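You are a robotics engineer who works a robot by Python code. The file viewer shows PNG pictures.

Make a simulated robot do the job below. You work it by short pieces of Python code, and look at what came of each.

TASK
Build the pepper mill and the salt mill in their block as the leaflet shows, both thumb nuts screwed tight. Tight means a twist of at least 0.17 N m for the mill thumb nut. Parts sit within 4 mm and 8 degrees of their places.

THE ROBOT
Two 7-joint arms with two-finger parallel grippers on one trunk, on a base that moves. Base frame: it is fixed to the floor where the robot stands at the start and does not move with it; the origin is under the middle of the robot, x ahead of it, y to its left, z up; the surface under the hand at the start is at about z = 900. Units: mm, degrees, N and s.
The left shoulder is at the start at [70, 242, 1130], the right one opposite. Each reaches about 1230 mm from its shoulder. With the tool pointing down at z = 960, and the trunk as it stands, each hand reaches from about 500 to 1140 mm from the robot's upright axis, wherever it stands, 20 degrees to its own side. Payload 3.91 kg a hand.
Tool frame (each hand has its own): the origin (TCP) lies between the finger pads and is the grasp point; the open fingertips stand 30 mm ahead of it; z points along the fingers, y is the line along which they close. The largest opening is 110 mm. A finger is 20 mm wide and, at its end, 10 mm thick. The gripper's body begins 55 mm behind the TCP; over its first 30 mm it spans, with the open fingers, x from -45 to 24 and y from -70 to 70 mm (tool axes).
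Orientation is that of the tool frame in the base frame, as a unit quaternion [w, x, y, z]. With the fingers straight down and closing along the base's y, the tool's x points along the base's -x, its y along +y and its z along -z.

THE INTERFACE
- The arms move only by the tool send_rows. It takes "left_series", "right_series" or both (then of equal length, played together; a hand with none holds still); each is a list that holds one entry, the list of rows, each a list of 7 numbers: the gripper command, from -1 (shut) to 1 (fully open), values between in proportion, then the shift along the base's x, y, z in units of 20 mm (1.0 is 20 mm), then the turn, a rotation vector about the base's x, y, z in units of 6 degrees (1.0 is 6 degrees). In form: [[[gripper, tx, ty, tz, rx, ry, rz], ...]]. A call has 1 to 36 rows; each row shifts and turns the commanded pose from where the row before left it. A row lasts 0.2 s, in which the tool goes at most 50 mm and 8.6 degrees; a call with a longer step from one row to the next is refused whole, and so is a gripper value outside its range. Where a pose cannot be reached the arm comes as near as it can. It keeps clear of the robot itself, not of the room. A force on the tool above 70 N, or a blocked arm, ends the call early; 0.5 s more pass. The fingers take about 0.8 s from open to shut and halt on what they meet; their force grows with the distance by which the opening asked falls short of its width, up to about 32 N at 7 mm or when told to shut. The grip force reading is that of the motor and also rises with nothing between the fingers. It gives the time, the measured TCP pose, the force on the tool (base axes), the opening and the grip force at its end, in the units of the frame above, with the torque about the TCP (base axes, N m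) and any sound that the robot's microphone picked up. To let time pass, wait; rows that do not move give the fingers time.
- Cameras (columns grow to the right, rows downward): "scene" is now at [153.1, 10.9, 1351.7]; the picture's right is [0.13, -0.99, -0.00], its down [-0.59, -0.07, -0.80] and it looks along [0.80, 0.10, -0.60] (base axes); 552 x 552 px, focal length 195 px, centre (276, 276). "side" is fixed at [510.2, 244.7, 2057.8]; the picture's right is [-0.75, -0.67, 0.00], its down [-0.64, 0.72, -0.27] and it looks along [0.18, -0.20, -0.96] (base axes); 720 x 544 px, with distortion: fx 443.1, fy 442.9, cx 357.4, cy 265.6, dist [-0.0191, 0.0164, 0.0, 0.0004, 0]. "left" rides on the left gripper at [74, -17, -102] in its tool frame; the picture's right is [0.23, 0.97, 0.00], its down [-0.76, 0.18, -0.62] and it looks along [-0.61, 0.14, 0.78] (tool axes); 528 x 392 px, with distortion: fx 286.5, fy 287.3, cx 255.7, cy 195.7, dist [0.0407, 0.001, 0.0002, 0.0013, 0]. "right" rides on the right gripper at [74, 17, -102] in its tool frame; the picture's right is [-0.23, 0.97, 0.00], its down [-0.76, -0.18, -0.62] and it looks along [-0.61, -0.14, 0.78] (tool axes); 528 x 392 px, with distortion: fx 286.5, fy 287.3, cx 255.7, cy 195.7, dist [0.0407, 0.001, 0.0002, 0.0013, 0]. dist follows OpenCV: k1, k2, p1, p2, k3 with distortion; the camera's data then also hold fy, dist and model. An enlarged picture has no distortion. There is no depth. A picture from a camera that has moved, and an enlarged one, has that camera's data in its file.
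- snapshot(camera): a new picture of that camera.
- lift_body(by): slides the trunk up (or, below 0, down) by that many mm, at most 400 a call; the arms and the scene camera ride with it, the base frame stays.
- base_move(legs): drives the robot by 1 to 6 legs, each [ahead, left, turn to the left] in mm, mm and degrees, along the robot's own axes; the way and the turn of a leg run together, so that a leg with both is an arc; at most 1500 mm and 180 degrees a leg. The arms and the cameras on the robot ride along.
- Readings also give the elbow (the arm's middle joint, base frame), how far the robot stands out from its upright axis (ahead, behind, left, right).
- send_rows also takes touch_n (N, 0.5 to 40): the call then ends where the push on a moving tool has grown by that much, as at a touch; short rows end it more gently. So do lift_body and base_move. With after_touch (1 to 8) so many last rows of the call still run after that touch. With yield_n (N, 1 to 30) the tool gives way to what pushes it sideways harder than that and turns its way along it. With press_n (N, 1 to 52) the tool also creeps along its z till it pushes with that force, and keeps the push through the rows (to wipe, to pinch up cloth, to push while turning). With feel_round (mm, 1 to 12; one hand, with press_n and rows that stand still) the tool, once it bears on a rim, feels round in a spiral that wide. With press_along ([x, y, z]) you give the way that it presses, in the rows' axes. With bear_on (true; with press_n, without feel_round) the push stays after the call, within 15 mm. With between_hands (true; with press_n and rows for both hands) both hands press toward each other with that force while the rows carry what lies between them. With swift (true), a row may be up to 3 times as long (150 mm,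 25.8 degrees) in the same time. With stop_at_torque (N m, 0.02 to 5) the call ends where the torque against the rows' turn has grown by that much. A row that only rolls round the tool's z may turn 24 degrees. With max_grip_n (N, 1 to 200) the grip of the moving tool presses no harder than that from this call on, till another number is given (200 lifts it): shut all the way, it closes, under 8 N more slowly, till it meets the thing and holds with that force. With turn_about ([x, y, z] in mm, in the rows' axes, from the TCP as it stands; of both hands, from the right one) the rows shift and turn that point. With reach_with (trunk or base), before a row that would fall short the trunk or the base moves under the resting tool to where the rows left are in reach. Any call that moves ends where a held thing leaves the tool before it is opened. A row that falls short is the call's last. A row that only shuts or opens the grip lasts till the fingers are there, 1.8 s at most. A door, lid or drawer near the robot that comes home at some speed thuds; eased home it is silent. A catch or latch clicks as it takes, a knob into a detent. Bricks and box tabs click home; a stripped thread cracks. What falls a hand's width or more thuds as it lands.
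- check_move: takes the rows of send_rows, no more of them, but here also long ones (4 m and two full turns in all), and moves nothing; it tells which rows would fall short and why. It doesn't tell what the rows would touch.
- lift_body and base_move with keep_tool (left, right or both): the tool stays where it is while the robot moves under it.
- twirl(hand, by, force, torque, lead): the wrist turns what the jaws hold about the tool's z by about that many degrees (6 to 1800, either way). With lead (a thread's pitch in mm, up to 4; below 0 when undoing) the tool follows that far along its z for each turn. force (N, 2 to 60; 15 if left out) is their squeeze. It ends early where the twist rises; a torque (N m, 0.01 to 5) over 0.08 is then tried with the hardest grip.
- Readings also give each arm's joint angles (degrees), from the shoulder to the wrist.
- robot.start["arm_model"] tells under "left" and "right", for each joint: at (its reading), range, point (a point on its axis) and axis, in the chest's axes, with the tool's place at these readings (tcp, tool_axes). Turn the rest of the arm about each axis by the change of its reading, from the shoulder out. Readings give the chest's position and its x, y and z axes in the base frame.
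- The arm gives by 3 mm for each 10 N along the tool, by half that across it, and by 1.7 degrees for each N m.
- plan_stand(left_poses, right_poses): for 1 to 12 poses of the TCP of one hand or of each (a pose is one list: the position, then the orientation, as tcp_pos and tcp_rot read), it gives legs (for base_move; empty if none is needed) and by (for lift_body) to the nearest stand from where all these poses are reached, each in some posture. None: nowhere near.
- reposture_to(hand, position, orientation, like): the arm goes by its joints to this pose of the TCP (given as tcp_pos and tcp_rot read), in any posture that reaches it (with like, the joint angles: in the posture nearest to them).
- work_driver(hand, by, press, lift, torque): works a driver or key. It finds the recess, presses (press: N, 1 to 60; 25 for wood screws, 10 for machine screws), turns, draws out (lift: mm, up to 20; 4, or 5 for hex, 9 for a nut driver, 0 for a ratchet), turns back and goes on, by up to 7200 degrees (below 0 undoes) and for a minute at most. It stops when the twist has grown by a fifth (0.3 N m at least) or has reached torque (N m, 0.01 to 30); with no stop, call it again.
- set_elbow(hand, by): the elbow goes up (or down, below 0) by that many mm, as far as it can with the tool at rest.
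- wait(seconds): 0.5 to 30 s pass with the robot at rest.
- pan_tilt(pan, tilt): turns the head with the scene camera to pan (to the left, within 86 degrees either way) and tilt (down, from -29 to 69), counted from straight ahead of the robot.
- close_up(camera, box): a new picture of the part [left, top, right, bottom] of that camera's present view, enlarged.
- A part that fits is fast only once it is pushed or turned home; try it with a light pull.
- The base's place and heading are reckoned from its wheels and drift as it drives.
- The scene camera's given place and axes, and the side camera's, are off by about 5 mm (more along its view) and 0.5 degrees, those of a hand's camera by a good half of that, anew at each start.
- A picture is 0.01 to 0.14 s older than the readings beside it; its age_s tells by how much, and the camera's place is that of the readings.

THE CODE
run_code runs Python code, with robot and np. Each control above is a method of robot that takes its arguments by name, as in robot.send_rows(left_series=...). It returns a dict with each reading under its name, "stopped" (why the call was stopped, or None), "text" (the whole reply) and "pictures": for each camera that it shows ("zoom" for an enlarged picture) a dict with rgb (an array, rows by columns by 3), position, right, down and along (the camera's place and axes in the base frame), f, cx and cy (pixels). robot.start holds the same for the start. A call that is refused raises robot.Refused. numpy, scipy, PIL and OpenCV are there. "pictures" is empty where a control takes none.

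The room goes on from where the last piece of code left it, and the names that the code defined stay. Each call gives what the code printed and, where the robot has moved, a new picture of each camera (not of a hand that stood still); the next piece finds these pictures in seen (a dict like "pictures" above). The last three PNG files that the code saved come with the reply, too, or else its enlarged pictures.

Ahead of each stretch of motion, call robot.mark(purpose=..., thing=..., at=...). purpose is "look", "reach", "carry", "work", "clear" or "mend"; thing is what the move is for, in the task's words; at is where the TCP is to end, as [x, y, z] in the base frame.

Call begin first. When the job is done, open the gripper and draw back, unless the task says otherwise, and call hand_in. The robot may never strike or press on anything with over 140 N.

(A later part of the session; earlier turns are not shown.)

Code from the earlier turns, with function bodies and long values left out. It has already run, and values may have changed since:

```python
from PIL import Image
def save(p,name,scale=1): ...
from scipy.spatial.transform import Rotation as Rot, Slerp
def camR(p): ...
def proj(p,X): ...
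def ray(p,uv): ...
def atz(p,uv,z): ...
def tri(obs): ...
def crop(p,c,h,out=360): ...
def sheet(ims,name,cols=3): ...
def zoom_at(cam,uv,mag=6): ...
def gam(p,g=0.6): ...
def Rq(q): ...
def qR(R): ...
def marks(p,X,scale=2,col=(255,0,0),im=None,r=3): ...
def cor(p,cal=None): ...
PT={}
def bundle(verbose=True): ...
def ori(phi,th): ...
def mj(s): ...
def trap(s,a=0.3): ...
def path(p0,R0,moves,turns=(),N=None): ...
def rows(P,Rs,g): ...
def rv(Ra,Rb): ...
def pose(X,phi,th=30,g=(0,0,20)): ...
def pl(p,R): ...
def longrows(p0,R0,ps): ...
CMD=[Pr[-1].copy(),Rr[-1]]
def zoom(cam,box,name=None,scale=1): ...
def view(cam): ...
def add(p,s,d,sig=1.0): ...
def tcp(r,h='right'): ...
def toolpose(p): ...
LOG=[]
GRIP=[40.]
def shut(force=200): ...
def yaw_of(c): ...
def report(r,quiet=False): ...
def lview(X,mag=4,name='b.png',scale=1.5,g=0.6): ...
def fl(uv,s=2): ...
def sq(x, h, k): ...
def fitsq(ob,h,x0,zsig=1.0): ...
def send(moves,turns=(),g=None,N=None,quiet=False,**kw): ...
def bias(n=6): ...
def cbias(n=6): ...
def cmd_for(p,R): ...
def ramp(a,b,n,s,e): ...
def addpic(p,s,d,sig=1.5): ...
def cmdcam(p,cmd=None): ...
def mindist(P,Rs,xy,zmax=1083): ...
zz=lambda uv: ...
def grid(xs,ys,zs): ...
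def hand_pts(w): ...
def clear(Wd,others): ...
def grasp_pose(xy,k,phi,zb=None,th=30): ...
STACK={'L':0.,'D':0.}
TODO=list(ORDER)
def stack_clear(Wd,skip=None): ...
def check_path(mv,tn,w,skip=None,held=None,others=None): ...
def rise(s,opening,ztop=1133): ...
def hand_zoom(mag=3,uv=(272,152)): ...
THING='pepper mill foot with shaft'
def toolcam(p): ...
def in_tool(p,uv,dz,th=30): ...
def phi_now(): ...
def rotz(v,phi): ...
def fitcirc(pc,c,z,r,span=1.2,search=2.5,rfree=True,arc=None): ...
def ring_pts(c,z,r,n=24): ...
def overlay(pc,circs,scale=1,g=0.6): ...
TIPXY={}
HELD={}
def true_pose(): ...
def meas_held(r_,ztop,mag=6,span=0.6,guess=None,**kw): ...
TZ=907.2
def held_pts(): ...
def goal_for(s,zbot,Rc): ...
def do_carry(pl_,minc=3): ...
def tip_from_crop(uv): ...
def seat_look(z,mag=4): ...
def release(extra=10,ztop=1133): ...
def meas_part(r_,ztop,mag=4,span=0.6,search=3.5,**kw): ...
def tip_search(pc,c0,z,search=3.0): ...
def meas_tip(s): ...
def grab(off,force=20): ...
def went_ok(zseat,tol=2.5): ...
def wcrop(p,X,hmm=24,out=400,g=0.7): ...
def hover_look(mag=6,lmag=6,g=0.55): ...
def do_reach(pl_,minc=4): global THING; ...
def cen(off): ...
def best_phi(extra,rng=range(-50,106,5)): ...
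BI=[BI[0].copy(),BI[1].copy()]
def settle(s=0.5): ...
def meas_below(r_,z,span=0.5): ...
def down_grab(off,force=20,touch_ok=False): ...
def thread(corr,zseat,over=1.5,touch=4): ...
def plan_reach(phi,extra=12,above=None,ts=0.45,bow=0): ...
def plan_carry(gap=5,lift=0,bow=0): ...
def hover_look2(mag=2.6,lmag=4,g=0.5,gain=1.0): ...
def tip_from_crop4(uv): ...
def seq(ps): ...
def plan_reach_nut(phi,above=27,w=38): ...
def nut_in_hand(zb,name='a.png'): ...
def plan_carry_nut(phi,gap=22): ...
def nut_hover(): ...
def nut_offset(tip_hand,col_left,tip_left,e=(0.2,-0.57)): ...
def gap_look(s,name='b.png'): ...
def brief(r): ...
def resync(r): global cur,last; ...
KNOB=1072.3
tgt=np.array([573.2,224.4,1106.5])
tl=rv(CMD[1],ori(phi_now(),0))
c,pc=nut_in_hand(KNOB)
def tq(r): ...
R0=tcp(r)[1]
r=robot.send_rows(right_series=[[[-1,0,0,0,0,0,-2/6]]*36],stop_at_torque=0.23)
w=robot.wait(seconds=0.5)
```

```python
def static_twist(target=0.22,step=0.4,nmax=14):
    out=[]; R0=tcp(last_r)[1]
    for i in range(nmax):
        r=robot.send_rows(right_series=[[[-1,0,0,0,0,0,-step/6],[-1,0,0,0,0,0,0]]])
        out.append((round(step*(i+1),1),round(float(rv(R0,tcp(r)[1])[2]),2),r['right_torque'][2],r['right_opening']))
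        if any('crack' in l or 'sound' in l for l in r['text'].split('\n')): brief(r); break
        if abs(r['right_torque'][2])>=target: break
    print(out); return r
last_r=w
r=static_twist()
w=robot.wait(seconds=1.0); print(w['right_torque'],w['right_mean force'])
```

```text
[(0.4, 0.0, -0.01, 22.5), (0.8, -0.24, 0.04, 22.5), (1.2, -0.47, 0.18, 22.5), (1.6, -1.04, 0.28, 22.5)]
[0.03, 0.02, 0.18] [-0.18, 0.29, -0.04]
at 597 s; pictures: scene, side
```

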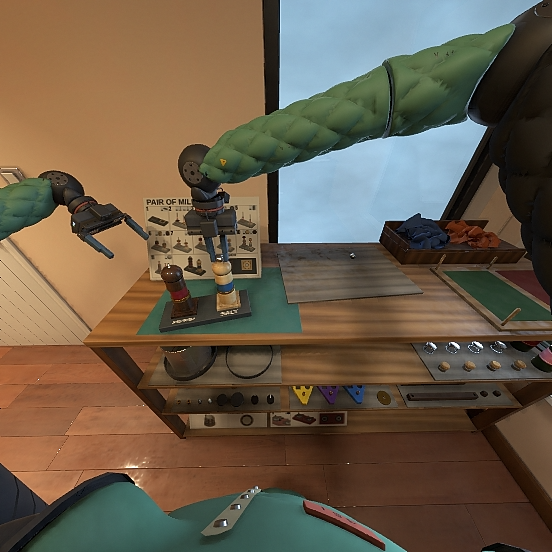

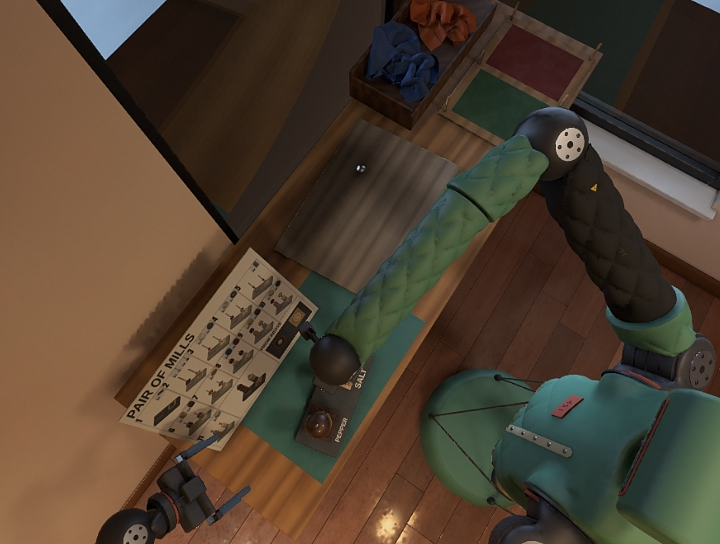

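```python
Na=zoom_at('right',(265,150),5)
for i in range(4):
    w=robot.wait(seconds=1.0); print(w['right_torque'],w['right_tcp_rot'],w['right_joint angles'][-1])
Nb=zoom_at('right',(265,150),5)
sheet([Image.fromarray(gam(Na)['rgb']),Image.fromarray(gam(Nb)['rgb'])],'a.png',2)
```

```text
[0.01, 0.03, 0.11] [-0.001, 0.996, 0.084, -0.003] 79.8
[0.0, 0.06, 0.06] [-0.001, 0.996, 0.084, -0.003] 79.8
[-0.02, -0.02, 0.12] [-0.001, 0.996, 0.084, -0.003] 79.8
[0.01, 0.0, 0.1] [-0.001, 0.996, 0.084, -0.003] 79.8
at 601 s; pictures: scene, side, a.png
```

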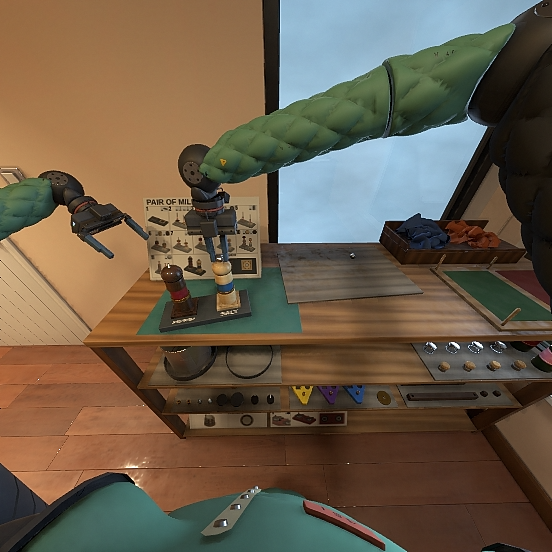

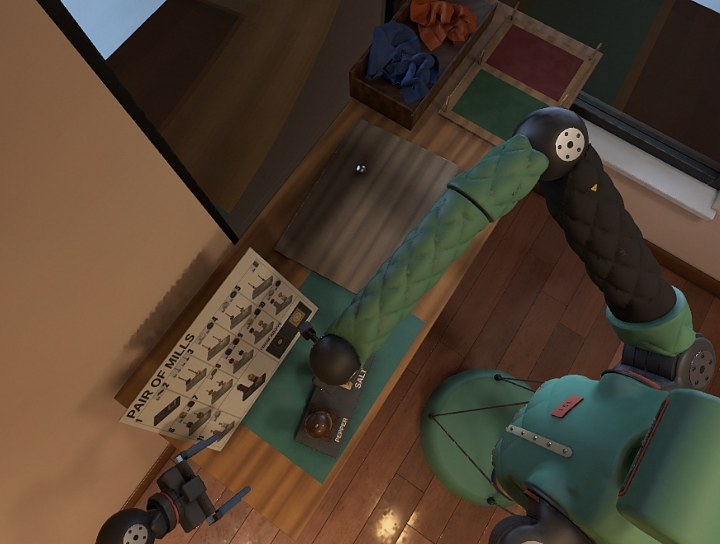

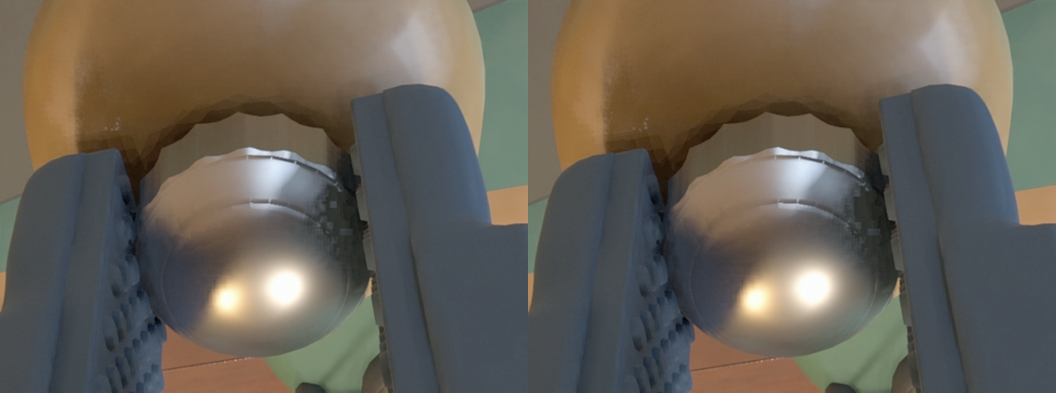

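```python
last_r=w
r=static_twist(target=0.33,step=0.4,nmax=12)
Nc=zoom_at('right',(265,150),5)
out=[]
for i in range(4):
    w=robot.wait(seconds=1.0); out.append((w['right_torque'][2],round(float(rv(tcp(r)[1],tcp(w)[1])[2]),2)))
print(out)
sheet([Image.fromarray(gam(Nb)['rgb']),Image.fromarray(gam(Nc)['rgb'])],'a.png',2)
```

```text
[(0.4, -0.12, 0.21, 22.5), (0.8, -0.12, 0.29, 22.5), (1.2, -0.58, 0.31, 22.5), (1.6, -1.15, 0.32, 22.5), (2.0, -1.27, 0.23, 22.5), (2.4, -1.96, 0.29, 22.5), (2.8, -2.3, 0.33, 22.5)]
[(0.18, -0.34), (0.15, -0.46), (0.06, -0.57), (0.08, -0.57)]
at 608 s; pictures: scene, side, a.png
```

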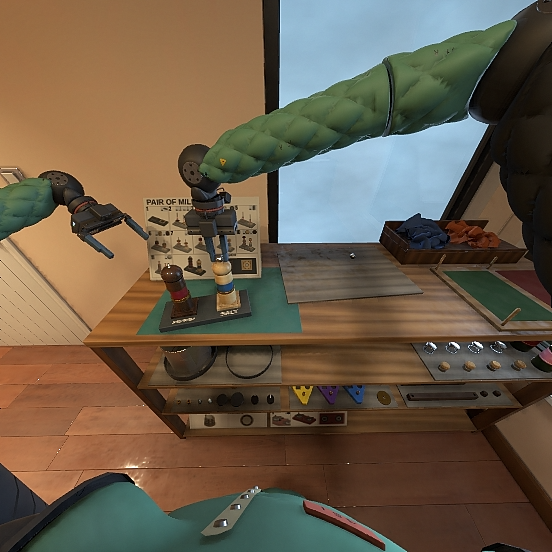

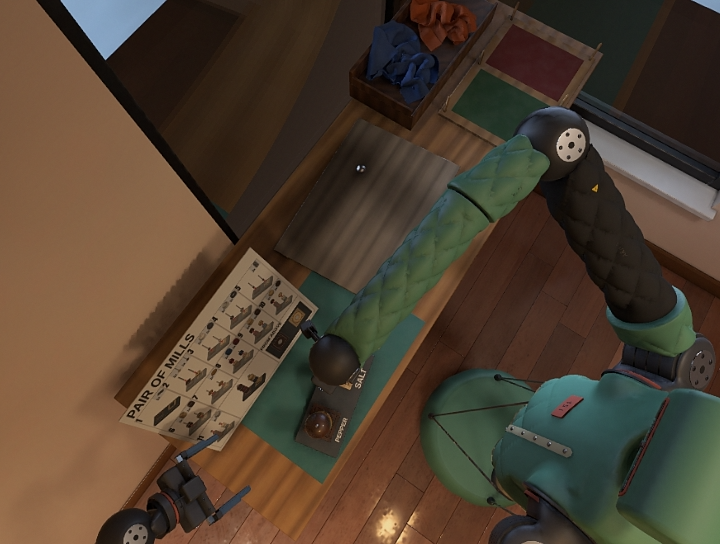

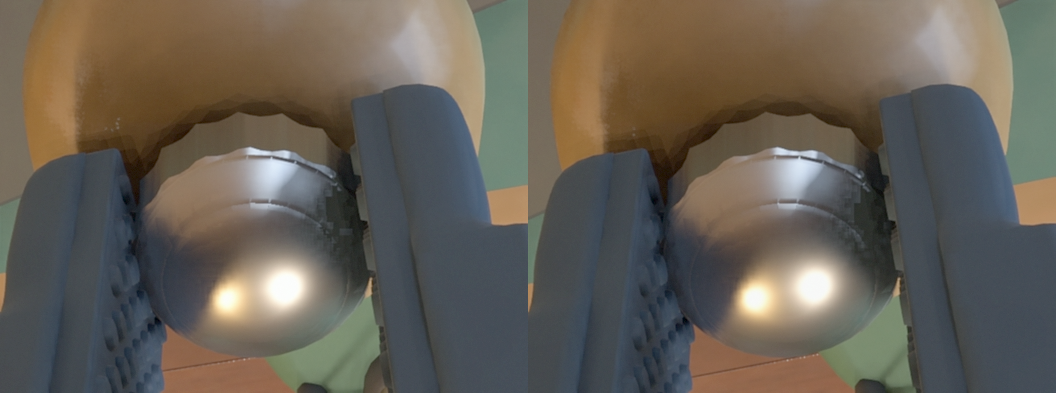

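```python
resync(w); CMD[1]=ori(phi_now(),0)*Rot.identity(); 
tilt_now=rv(ori(phi_now(),0),LOG[-1][1]); CMD[1]=LOG[-1][1]
TODO.pop(0); STACK['L']=162; TIPZ=1083.0
robot.mark(purpose='clear',thing=THING,at=[573,224.5,1140])
send([([0,0,1141-CMD[0][2]],3,5)],g=38,quiet=True)
PT['nut2'][:2]=PT['nut2'][:2]
pl_=plan_reach_nut(100); do_reach(pl_,minc=12)
print(last['right_joint angles'],last['right_elbow'])
P,R=true_pose(); p=zoom_at('right',proj(cmdcam(cur),[P[0],P[1],917]),6); NP=cmdcam(p,CMD)
c,rr_,ql=fitcirc(NP,P[:2],TZ+12.2,11.9,span=0.6,search=3.5); print(c-P[:2],rr_,ql,rotz(np.r_[c-P[:2],0],-phi_now()))
overlay(NP,[(c,TZ+5,12),(c,TZ+12.2,12)],1.5).save('a.png')
```

```text
[ 572.86  225.64 1105.65] phi 6.865624639878064 tilt [-0.03  0.33  0.  ] [0.07 0.12 0.89]
t 610.7 stop None tcp [ 573.4  224.2 1141.3] F [1.1, -0.5, -0.1] open 37.6 gf 0.1 []
   clearances {'stackL': (17.3, 0.0)} every row is in reach
t 616.4 stop None tcp [ 915.5 -229.4  967.6] F [0.2, -0.5, 0.6] open 37.6 gf 0.0 []
t 616.9 stop None tcp [ 915.6 -230.6  968. ] F [1.4, 0.5, 0.0] open 37.6 gf 0.0 []
   bias [-0.12 -1.23  0.73]
[102.4, 37.1, -106.2, 81.5, -78.9, 82.7, -57.8] [515.9, -543.0, 1218.5]
[-0.8   2.21] 12.040325093886773 0.7777777777777778 [2.31 0.41 0.  ]
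at 617 s; pictures: scene, right, side, a.png
```

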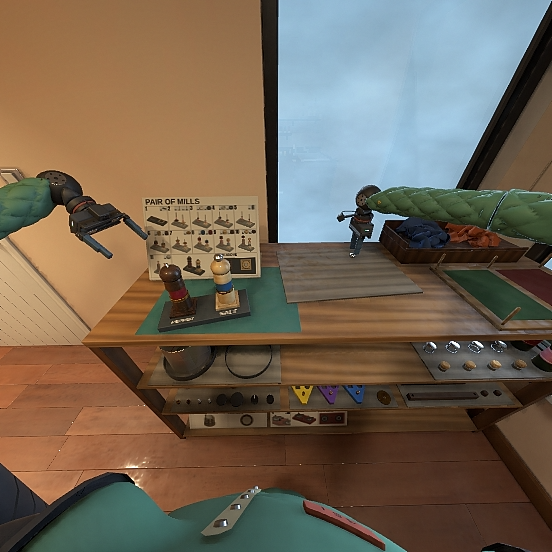

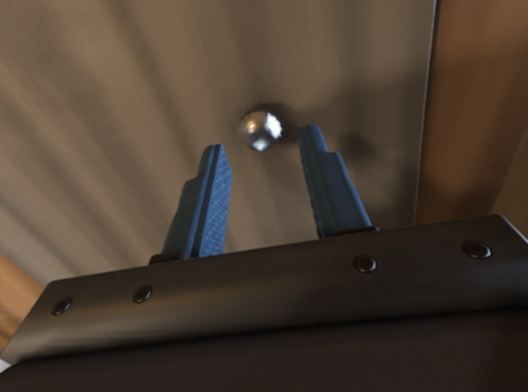

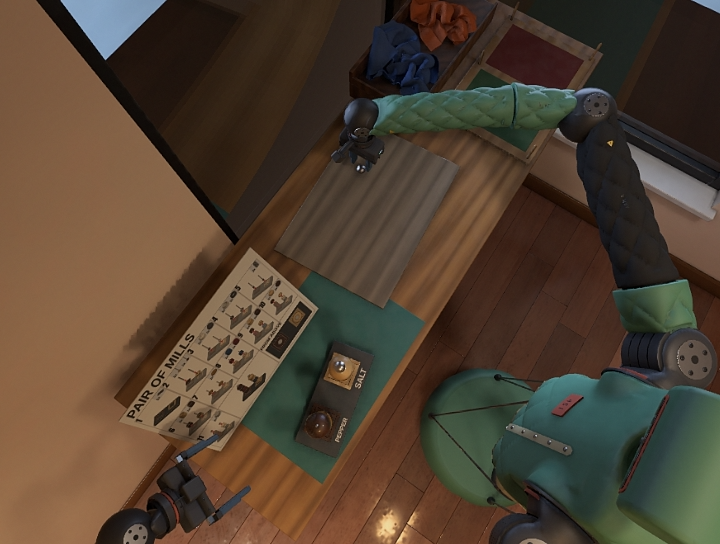

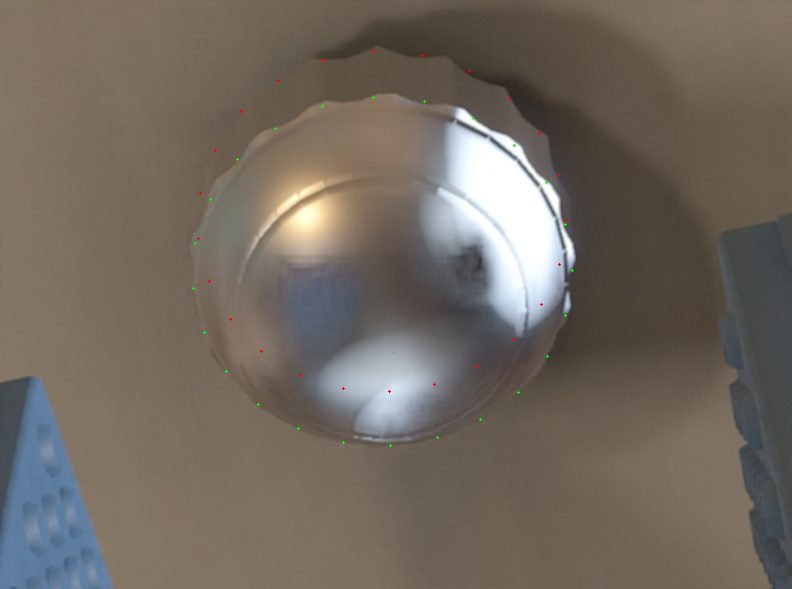

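```python
r=down_grab(cen(np.r_[c-P[:2],0]),force=200)
c,pc=nut_in_hand(TZ,'c.png'); E=rotz(np.r_[c-true_pose()[0][:2],0],-phi_now())[:2]
assert 21<r['right_opening']<26
HELD['zt']=true_pose()[0][2]-TZ
def plan_carry_nut(phi,gap=22,over=10):
    n,k,s=TODO[0]; dphi=(phi-phi_now()+180)%360-180
    g=np.r_[TIPXY[s]+[-0.8,0],TIPZ+gap+HELD['zt']]-BI[0]; d=g-CMD[0]; N=int(np.ceil(np.linalg.norm(d[:2])/36))+5
    mv=[([0,0,d[2]+over],0,11),(d*[1,1,0],4,N),([0,0,-over],N+2,4)]; tn=[([0,0,dphi],4,N)]
    held=np.vstack([ring_pts((0,0),z,12,12) for z in (HELD['zt'],HELD['zt']-10)])
    c,txt=check_path(mv,tn,24,skip=None,held=held); return dict(mv=mv,tn=tn,g=g,c=c,txt=txt)
pl_=plan_carry_nut(186); do_carry(pl_,minc=15); nut_hover()
```

```text
t 619.8 stop None tcp [ 914.6 -227.5  940.4] F [0.2, 1.0, 0.5] open 37.6 gf 0.0 []
t 620.3 stop None tcp [ 913.7 -227.5  940.4] F [0.2, 0.1, -0.3] open 23.9 gf 32.6 []
   nut off axis (tool x, left) [-0.32 -0.37] 12.062223136560727 0.6527777777777778
   clearances {'stackL': (20.7, 22.5), 'shaftD': (22.7, 31.0)} every row is in reach
t 627.1 stop None tcp [ 526.5  347.1 1136.6] F [0.7, 0.2, -0.3] open 23.9 gf 32.2 []
t 627.6 stop None tcp [ 526.8  347.1 1136.5] F [0.5, 0.3, -0.5] open 23.9 gf 32.3 []
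   bias [-0.17 -0.55 -0.24]
[ 527.09  346.18 1137.73] [111.5, -4.9, -87.6, 94.8, -69.1, 88.7, -86.0] tilt [-0.23 -0.01 -0.16] [-0.16 -0.06 -0.14]
at 628 s; pictures: scene, right, side, c.png, a.png, b.png
```

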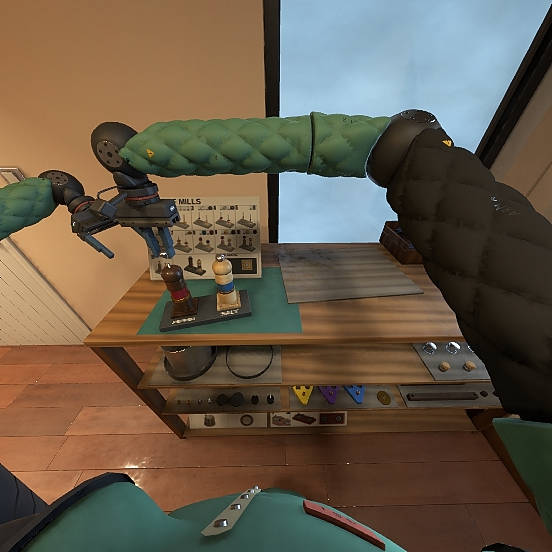

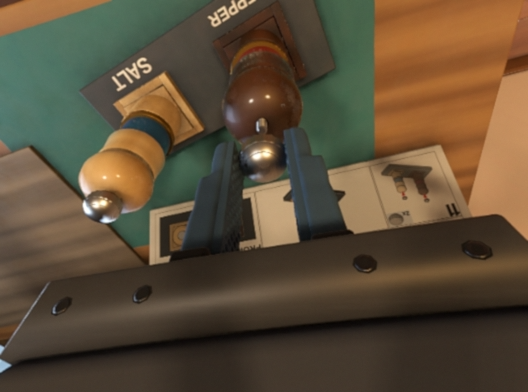

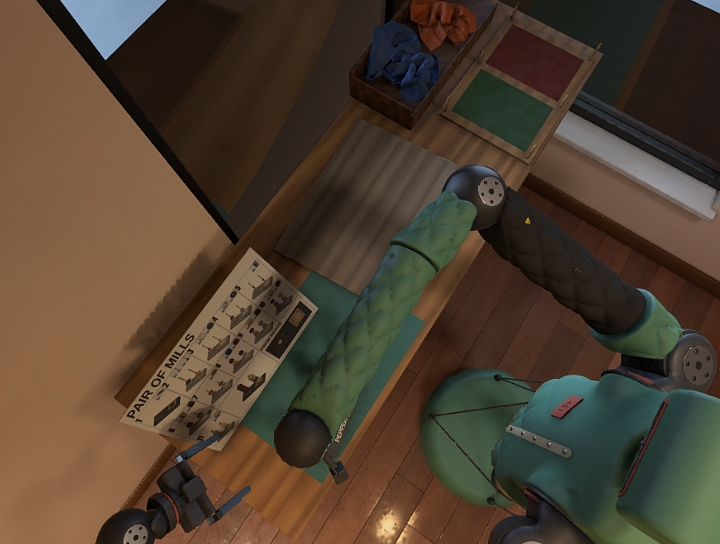

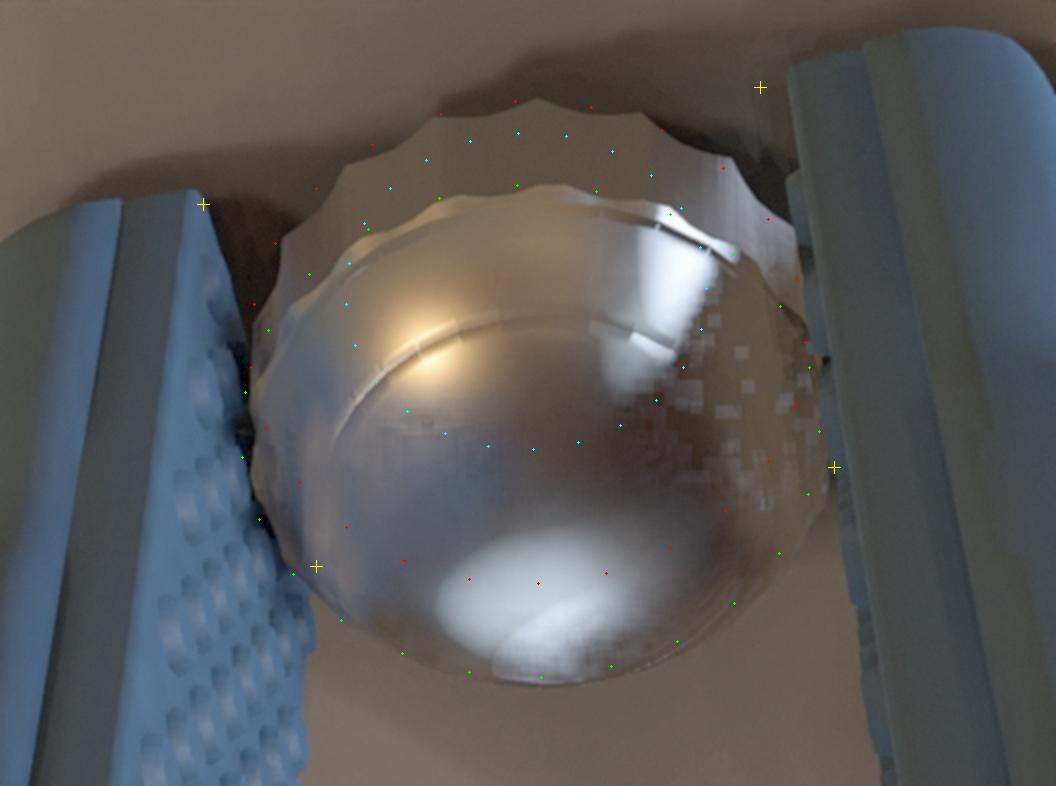

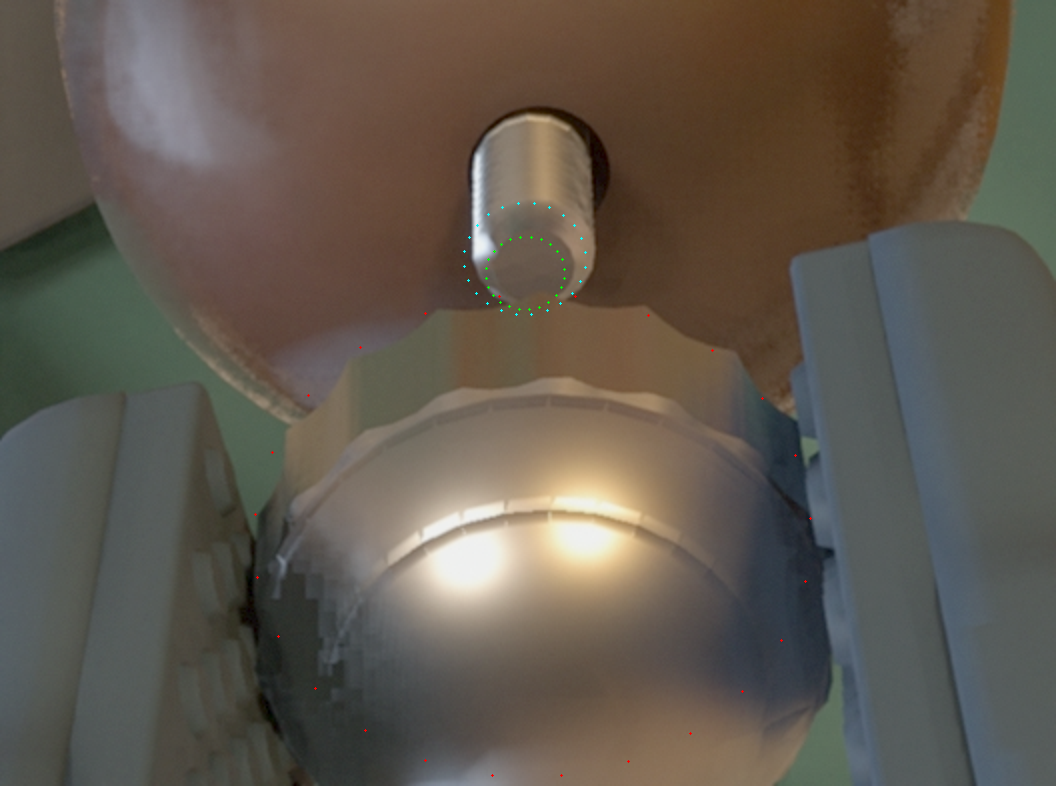

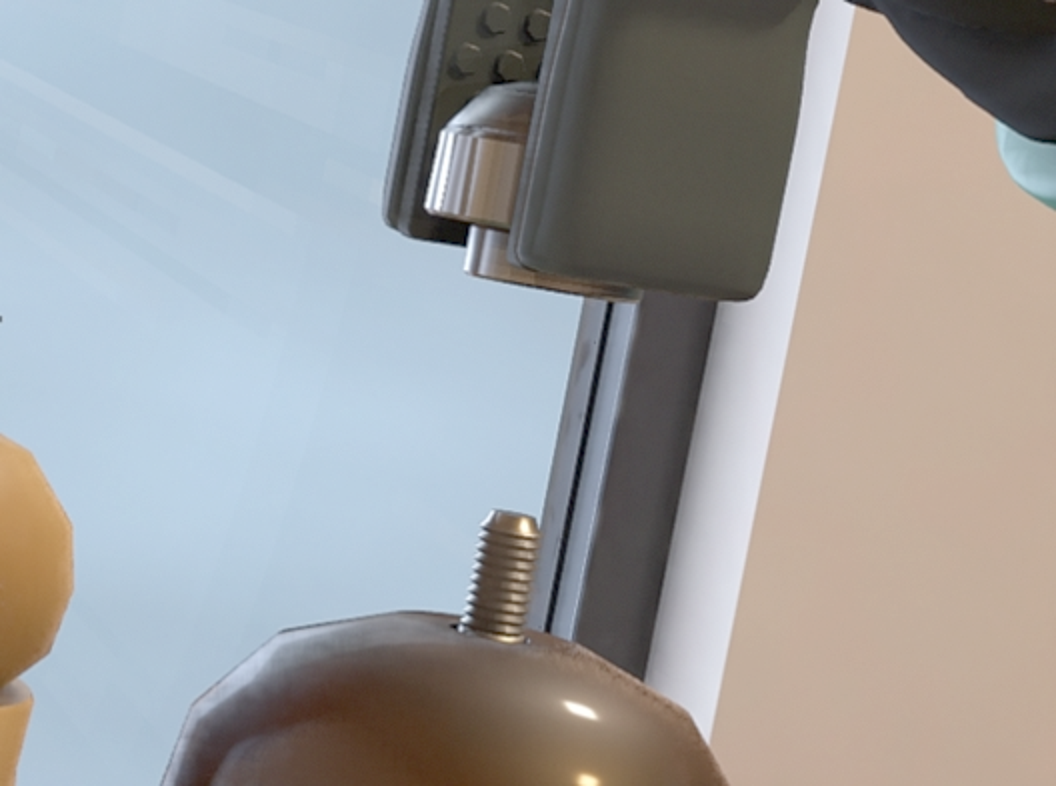

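```python
d=nut_offset((533,269),(552,287),(513,513),e=E)
assert np.linalg.norm(d[:2])<1.5
z0=CMD[0][2]
robot.mark(purpose='carry',thing=THING,at=(CMD[0]+[d[0],d[1],d[2]-6.5]).tolist())
r=send([([d[0],d[1],0],0,3),([0,0,d[2]+2],0,6),([0,0,-10.5],5,12)],[([0.15,0,0],0,3)],touch_n=2.5)
print(z0-CMD[0][2]); gap_look('D')
```

```text
tip - nut [ -0.41  -0.04 -20.89] res [-0.24  1.24 -0.94 -0.71] tip at [ 526.96  346.54 1083.13]
t 631.4 stop stopped in row 16 (right hand): the force on the tool changed by as much as was asked; the commanded pose now lies on the row's line, as far along as the tool got tcp [ 525.9  345.9 1109.9] F [0.7, -0.1, -0.6] open 23.9 gf 32.1 ["stopped in row 16 (right hand): the force on the tool changed by as much as was asked; the commanded pose now lies on the row's line, as far along as the tool got"]
   read-cmd [-0.95 -0.78  0.15] [-0.37 -0.13 -0.16] cam-cmd [ 0.22 -0.06 -0.72] [-0.31 -0.23 -0.07] elbow [570.1, -159.2, 1318.3] j [110.0, -5.0, -89.0, 95.9, -70.8, 87.2, -85.2]
28.21385882461709
px/mm 16.30620137219266
at 631 s; pictures: scene, right, side, b.png
```

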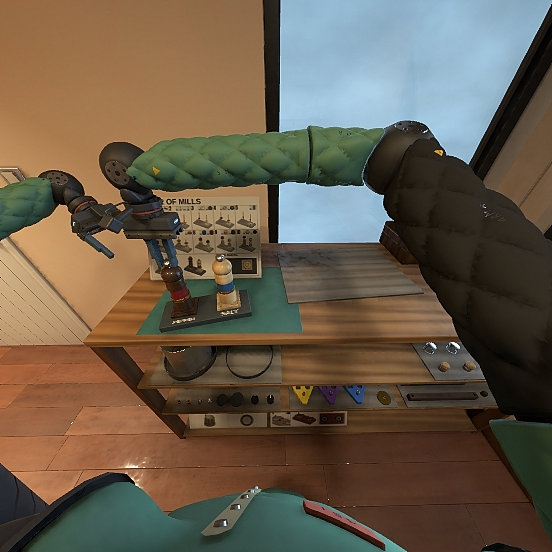

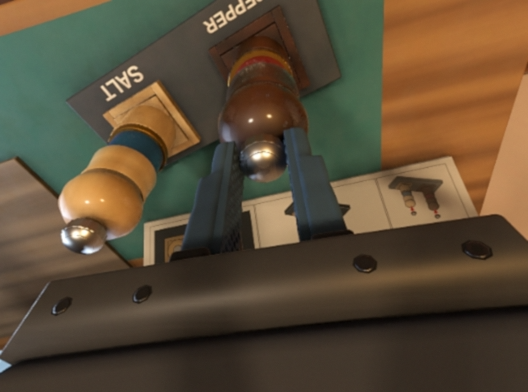

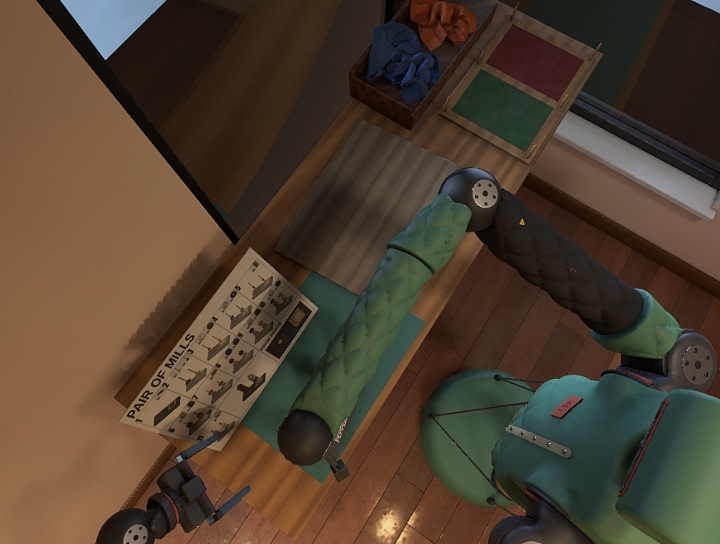

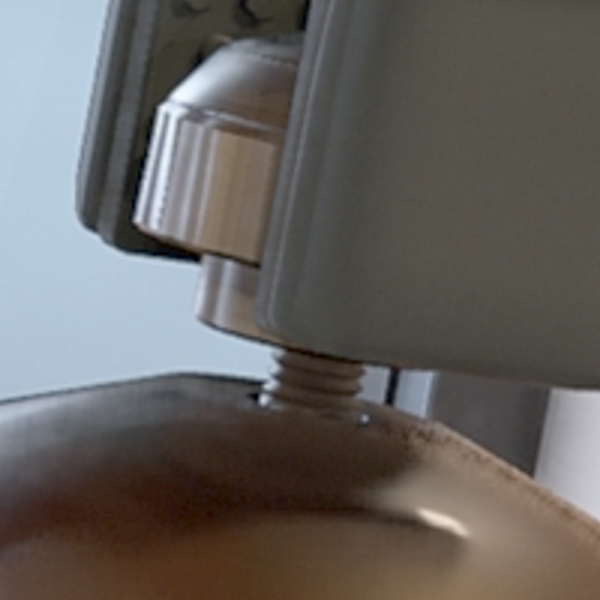

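```python
robot.mark(purpose='work',thing=THING,at=[527,346.3,1107.5])
r=robot.twirl(hand='right',by=900,force=15,torque=0.25,lead=1.0); brief(r)
gap_look('D'); resync(r)
```

```text
['clock: 680.7', 'right_tcp_pos: [526.0, 346.5, 1108.6]', 'right_tcp_rot: [-0.002, 0.999, 0.048, -0.006]', 'right_wrist_force: [-0.1, -0.3, -0.2]', 'right_mean force: [0.19, -0.31, -0.26]', 'right_torque: [-0.01, 0.02, -0.05]', 'right_opening: 38.0', 'right_gripper_force: 0.0', 'right_joint angles: [115.1, -5.1, -93.9, 95.7, -65.4, 81.4, 92.7]', 'right_elbow: [553.6, -158.8, 1360.6]', 'fingers rolled: 900.0', 'strokes: 6']
px/mm 16.30267773741886
[ 526.62  346.05 1108.35] phi 5.553126613369287 tilt [0.12 0.65 0.  ] [-1.24  0.91  0.51]
at 681 s; pictures: scene, right, side, b.png
```

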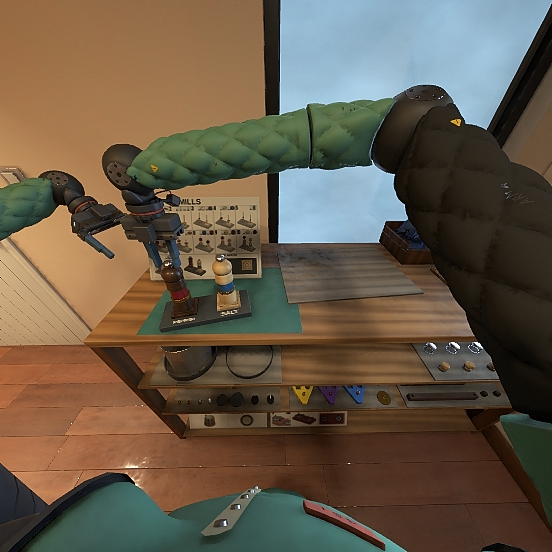

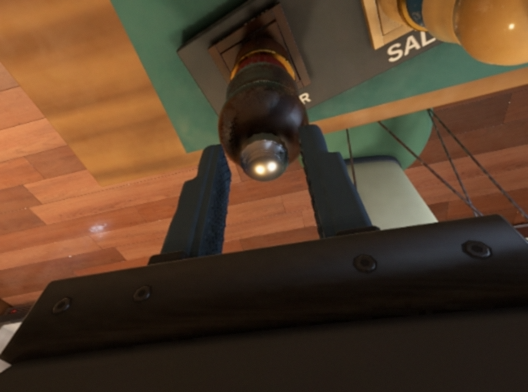

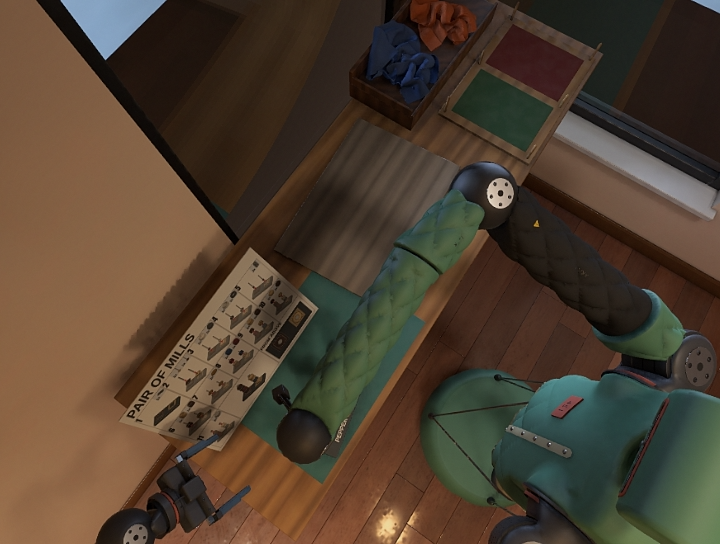

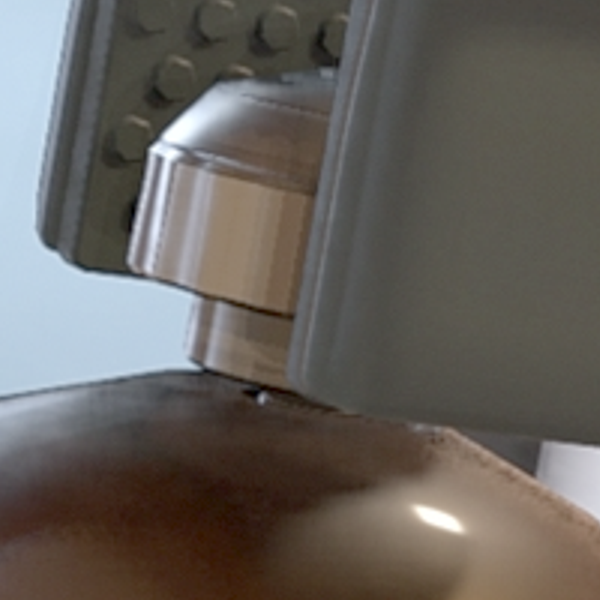

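```python
robot.mark(purpose='work',thing=THING,at=[526.8,346.2,1106])
steps=np.diff(trap(np.linspace(0,1,13)))*180
rr=[[38/55-1,0,0,0,0,0,float(s)/6] for s in steps]
ax=CMD[1].apply([0,0,-1]); rr=[[38/55-1,0,0,0]+(ax*float(s)/6).tolist() for s in steps]
r=robot.send_rows(right_series=[rr]); print(r['right_tcp_pos'],r['right_joint angles'],r['stopped'])
r=robot.twirl(hand='right',by=900,force=15,torque=0.25,lead=1.0); brief(r)
gap_look('D'); resync(r)
```

```text
[525.5, 346.7, 1108.8] [99.7, -5.9, -80.1, 95.7, -79.1, 97.2, -82.8] None
['clock: 737.4', 'right_tcp_pos: [527.4, 346.5, 1105.4]', 'right_tcp_rot: [-0.004, 0.999, 0.052, -0.012]', 'right_wrist_force: [-0.7, -0.4, -0.5]', 'right_mean force: [0.09, 0.05, -0.35]', 'right_torque: [-0.01, 0.02, 0.0]', 'right_opening: 38.0', 'right_gripper_force: 0.0', 'right_joint angles: [110.4, -4.7, -90.0, 95.8, -69.2, 85.5, 94.0]', 'right_elbow: [570.7, -161.9, 1323.7]', 'fingers rolled: 900.0', 'strokes: 6']
px/mm 16.302870593453815
[ 527.08  346.91 1105.49] phi 5.923590663907888 tilt [0.42 1.38 0.01] [ 0.65 -0.82 -0.18]
at 737 s; pictures: scene, side, b.png
```

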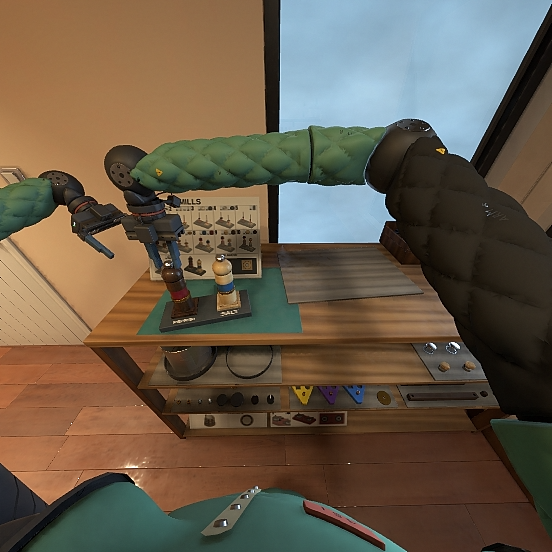

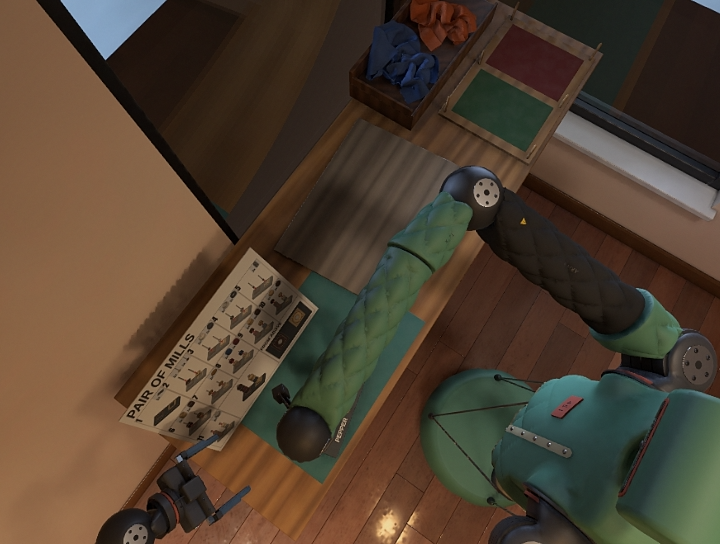

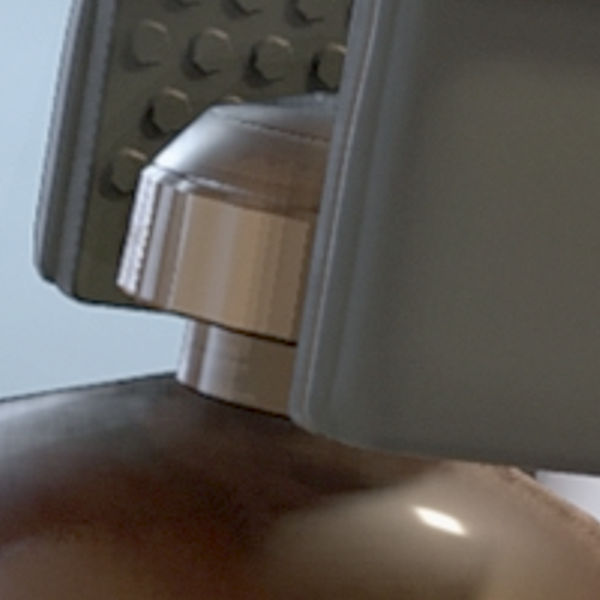

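```python
c,pc=nut_in_hand(KNOB,'a.png'); print(c)
tgt=np.r_[c+rotz([0,0.5,0],phi_now())[:2],1106.2]; print(tgt-CMD[0]); assert np.linalg.norm(tgt-CMD[0])<3
robot.mark(purpose='work',thing=THING,at=tgt.tolist())
send([(tgt-CMD[0],0,3)],[(rv(CMD[1],ori(phi_now(),0)),0,3)],g=31,quiet=True,max_grip_n=200)
r=robot.send_rows(right_series=[[[-1,0,0,0,0,0,0]]],max_grip_n=200); GRIP[0]=0.; brief(r)
Na=zoom_at('right',(265,150),5); Fa=view('right')
last_r=r
r=static_twist(target=0.30,step=0.5,nmax=16)
Nb=zoom_at('right',(265,150),5)
sheet([Image.fromarray(gam(Na)['rgb']),Image.fromarray(gam(Nb)['rgb'])],'b.png',2)
```

```text
nut off axis (tool x, left) [ 0.01 -0.32] 12.047469169549672 0.75
[527.11 346.59]
[-0.01  0.18  0.71]
t 738.3 stop None tcp [ 527.7  347.  1105.9] F [-0.1, -0.2, 0.1] open 31.2 gf 0.0 []
['clock: 738.9', 'right_tcp_pos: [527.1, 346.3, 1107.4]', 'right_tcp_rot: [0.002, 0.999, 0.051, 0.001]', 'right_wrist_force: [-0.2, -0.7, 0.4]', 'right_mean force: [-0.06, -0.01, -0.08]', 'right_torque: [-0.01, 0.0, -0.05]', 'right_opening: 22.5', 'right_gripper_force: 31.5', 'right_joint angles: [111.1, -5.1, -90.4, 95.8, -69.9, 85.8, 94.3]', 'right_elbow: [573.2, -155.7, 1326.7]', "right joints allow a turn about the tool's z of: [100.0, -270.0]"]
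[(0.5, -0.57, 0.01, 22.4), (1.0, -1.14, 0.03, 22.4), (1.5, -1.49, 0.03, 22.4), (2.0, -1.95, 0.06, 22.4), (2.5, -2.29, 0.05, 22.4), (3.0, -2.87, 0.09, 22.4), (3.5, -3.32, 0.06, 22.4), (4.0, -3.78, 0.15, 22.4), (4.5, -3.9, 0.06, 22.4), (5.0, -4.7, 0.17, 22.5), (5.5, -4.93, 0.19, 22.5), (6.0, -5.5, 0.22, 22.4), (6.5, -6.19, 0.28, 22.4), (7.0, -6.76, 0.24, 22.4), (7.5, -6.88, 0.19, 22.4), (8.0, -7.56, 0.26, 22.5)]
at 748 s; pictures: scene, right, side, a.png, b.png
```

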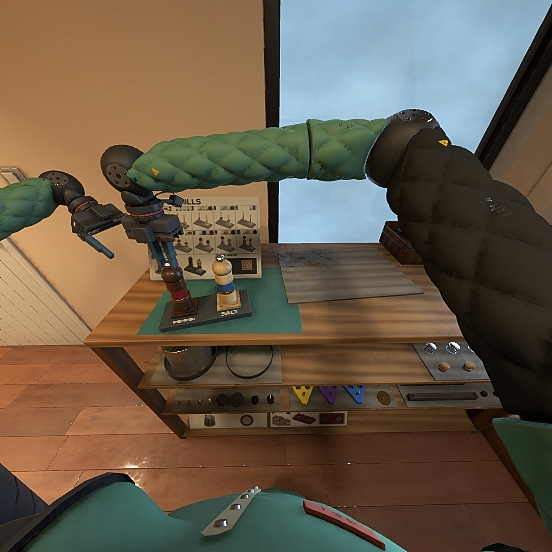

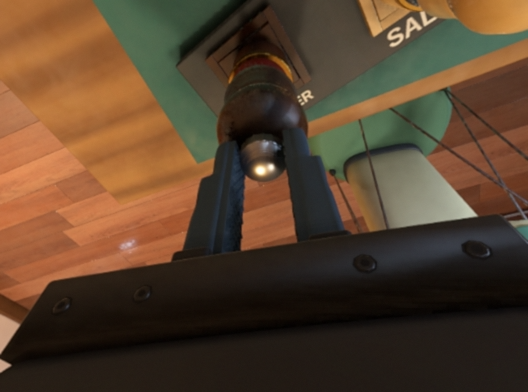

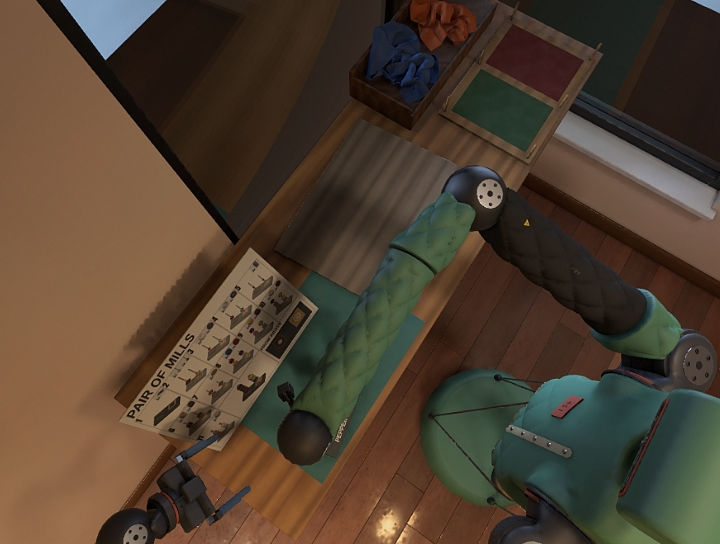

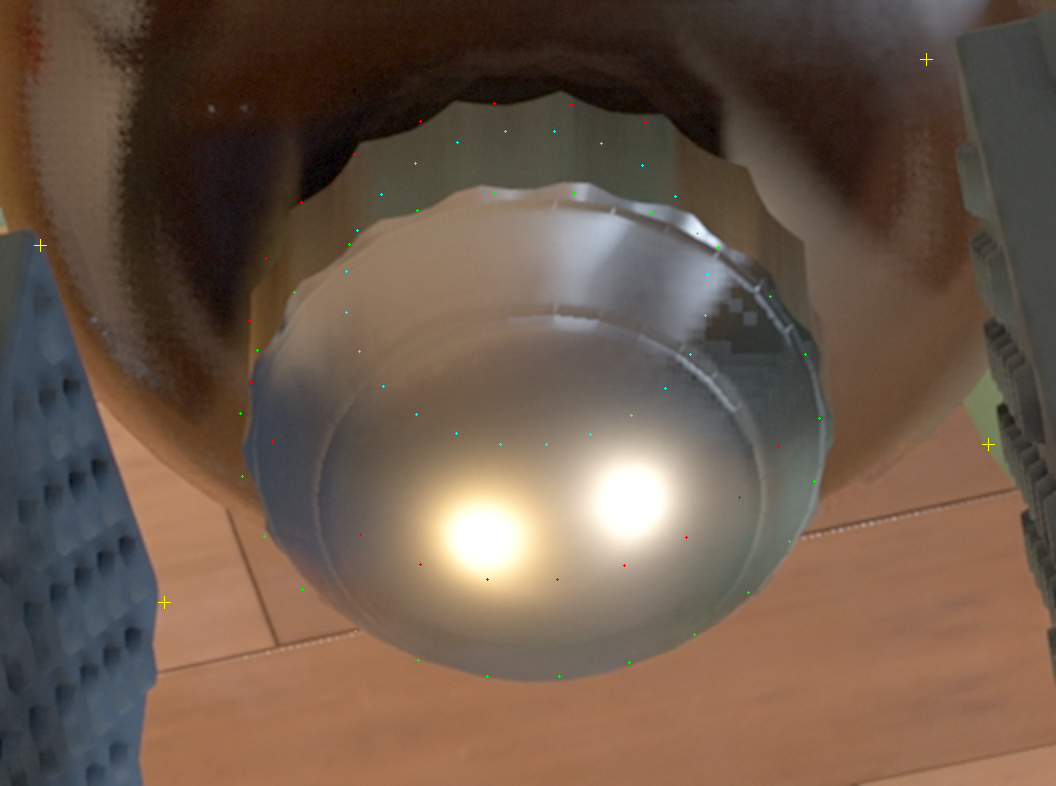

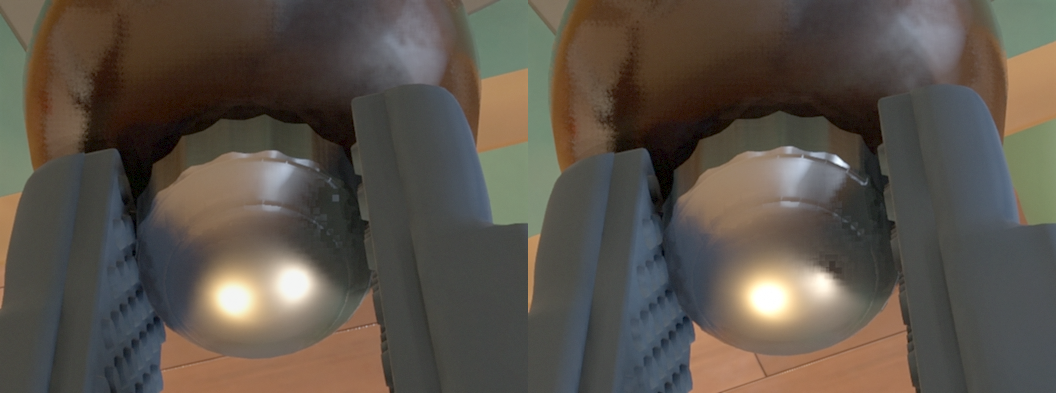

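```python
last_r=r
r=static_twist(target=0.31,step=0.6,nmax=10)
Nc=zoom_at('right',(265,150),5)
w=robot.wait(seconds=0.5); print(w['right_torque'],w['right_mean force'])
sheet([Image.fromarray(gam(Nb)['rgb']),Image.fromarray(gam(Nc)['rgb'])],'b.png',2)
K=lview([*TIPXY['D'],990],2.2,'a.png',1.5)
```

```text
[(0.6, -0.46, 0.27, 22.5), (1.2, -1.03, 0.29, 22.5), (1.8, -1.6, 0.26, 22.5), (2.4, -2.18, 0.3, 22.5), (3.0, -2.98, 0.29, 22.5), (3.6, -3.32, 0.3, 22.5), (4.2, -4.01, 0.36, 22.5)]
[0.0, 0.04, 0.26] [-0.17, -0.65, 1.79]
at 752 s; pictures: scene, right, side, b.png, a.png
```

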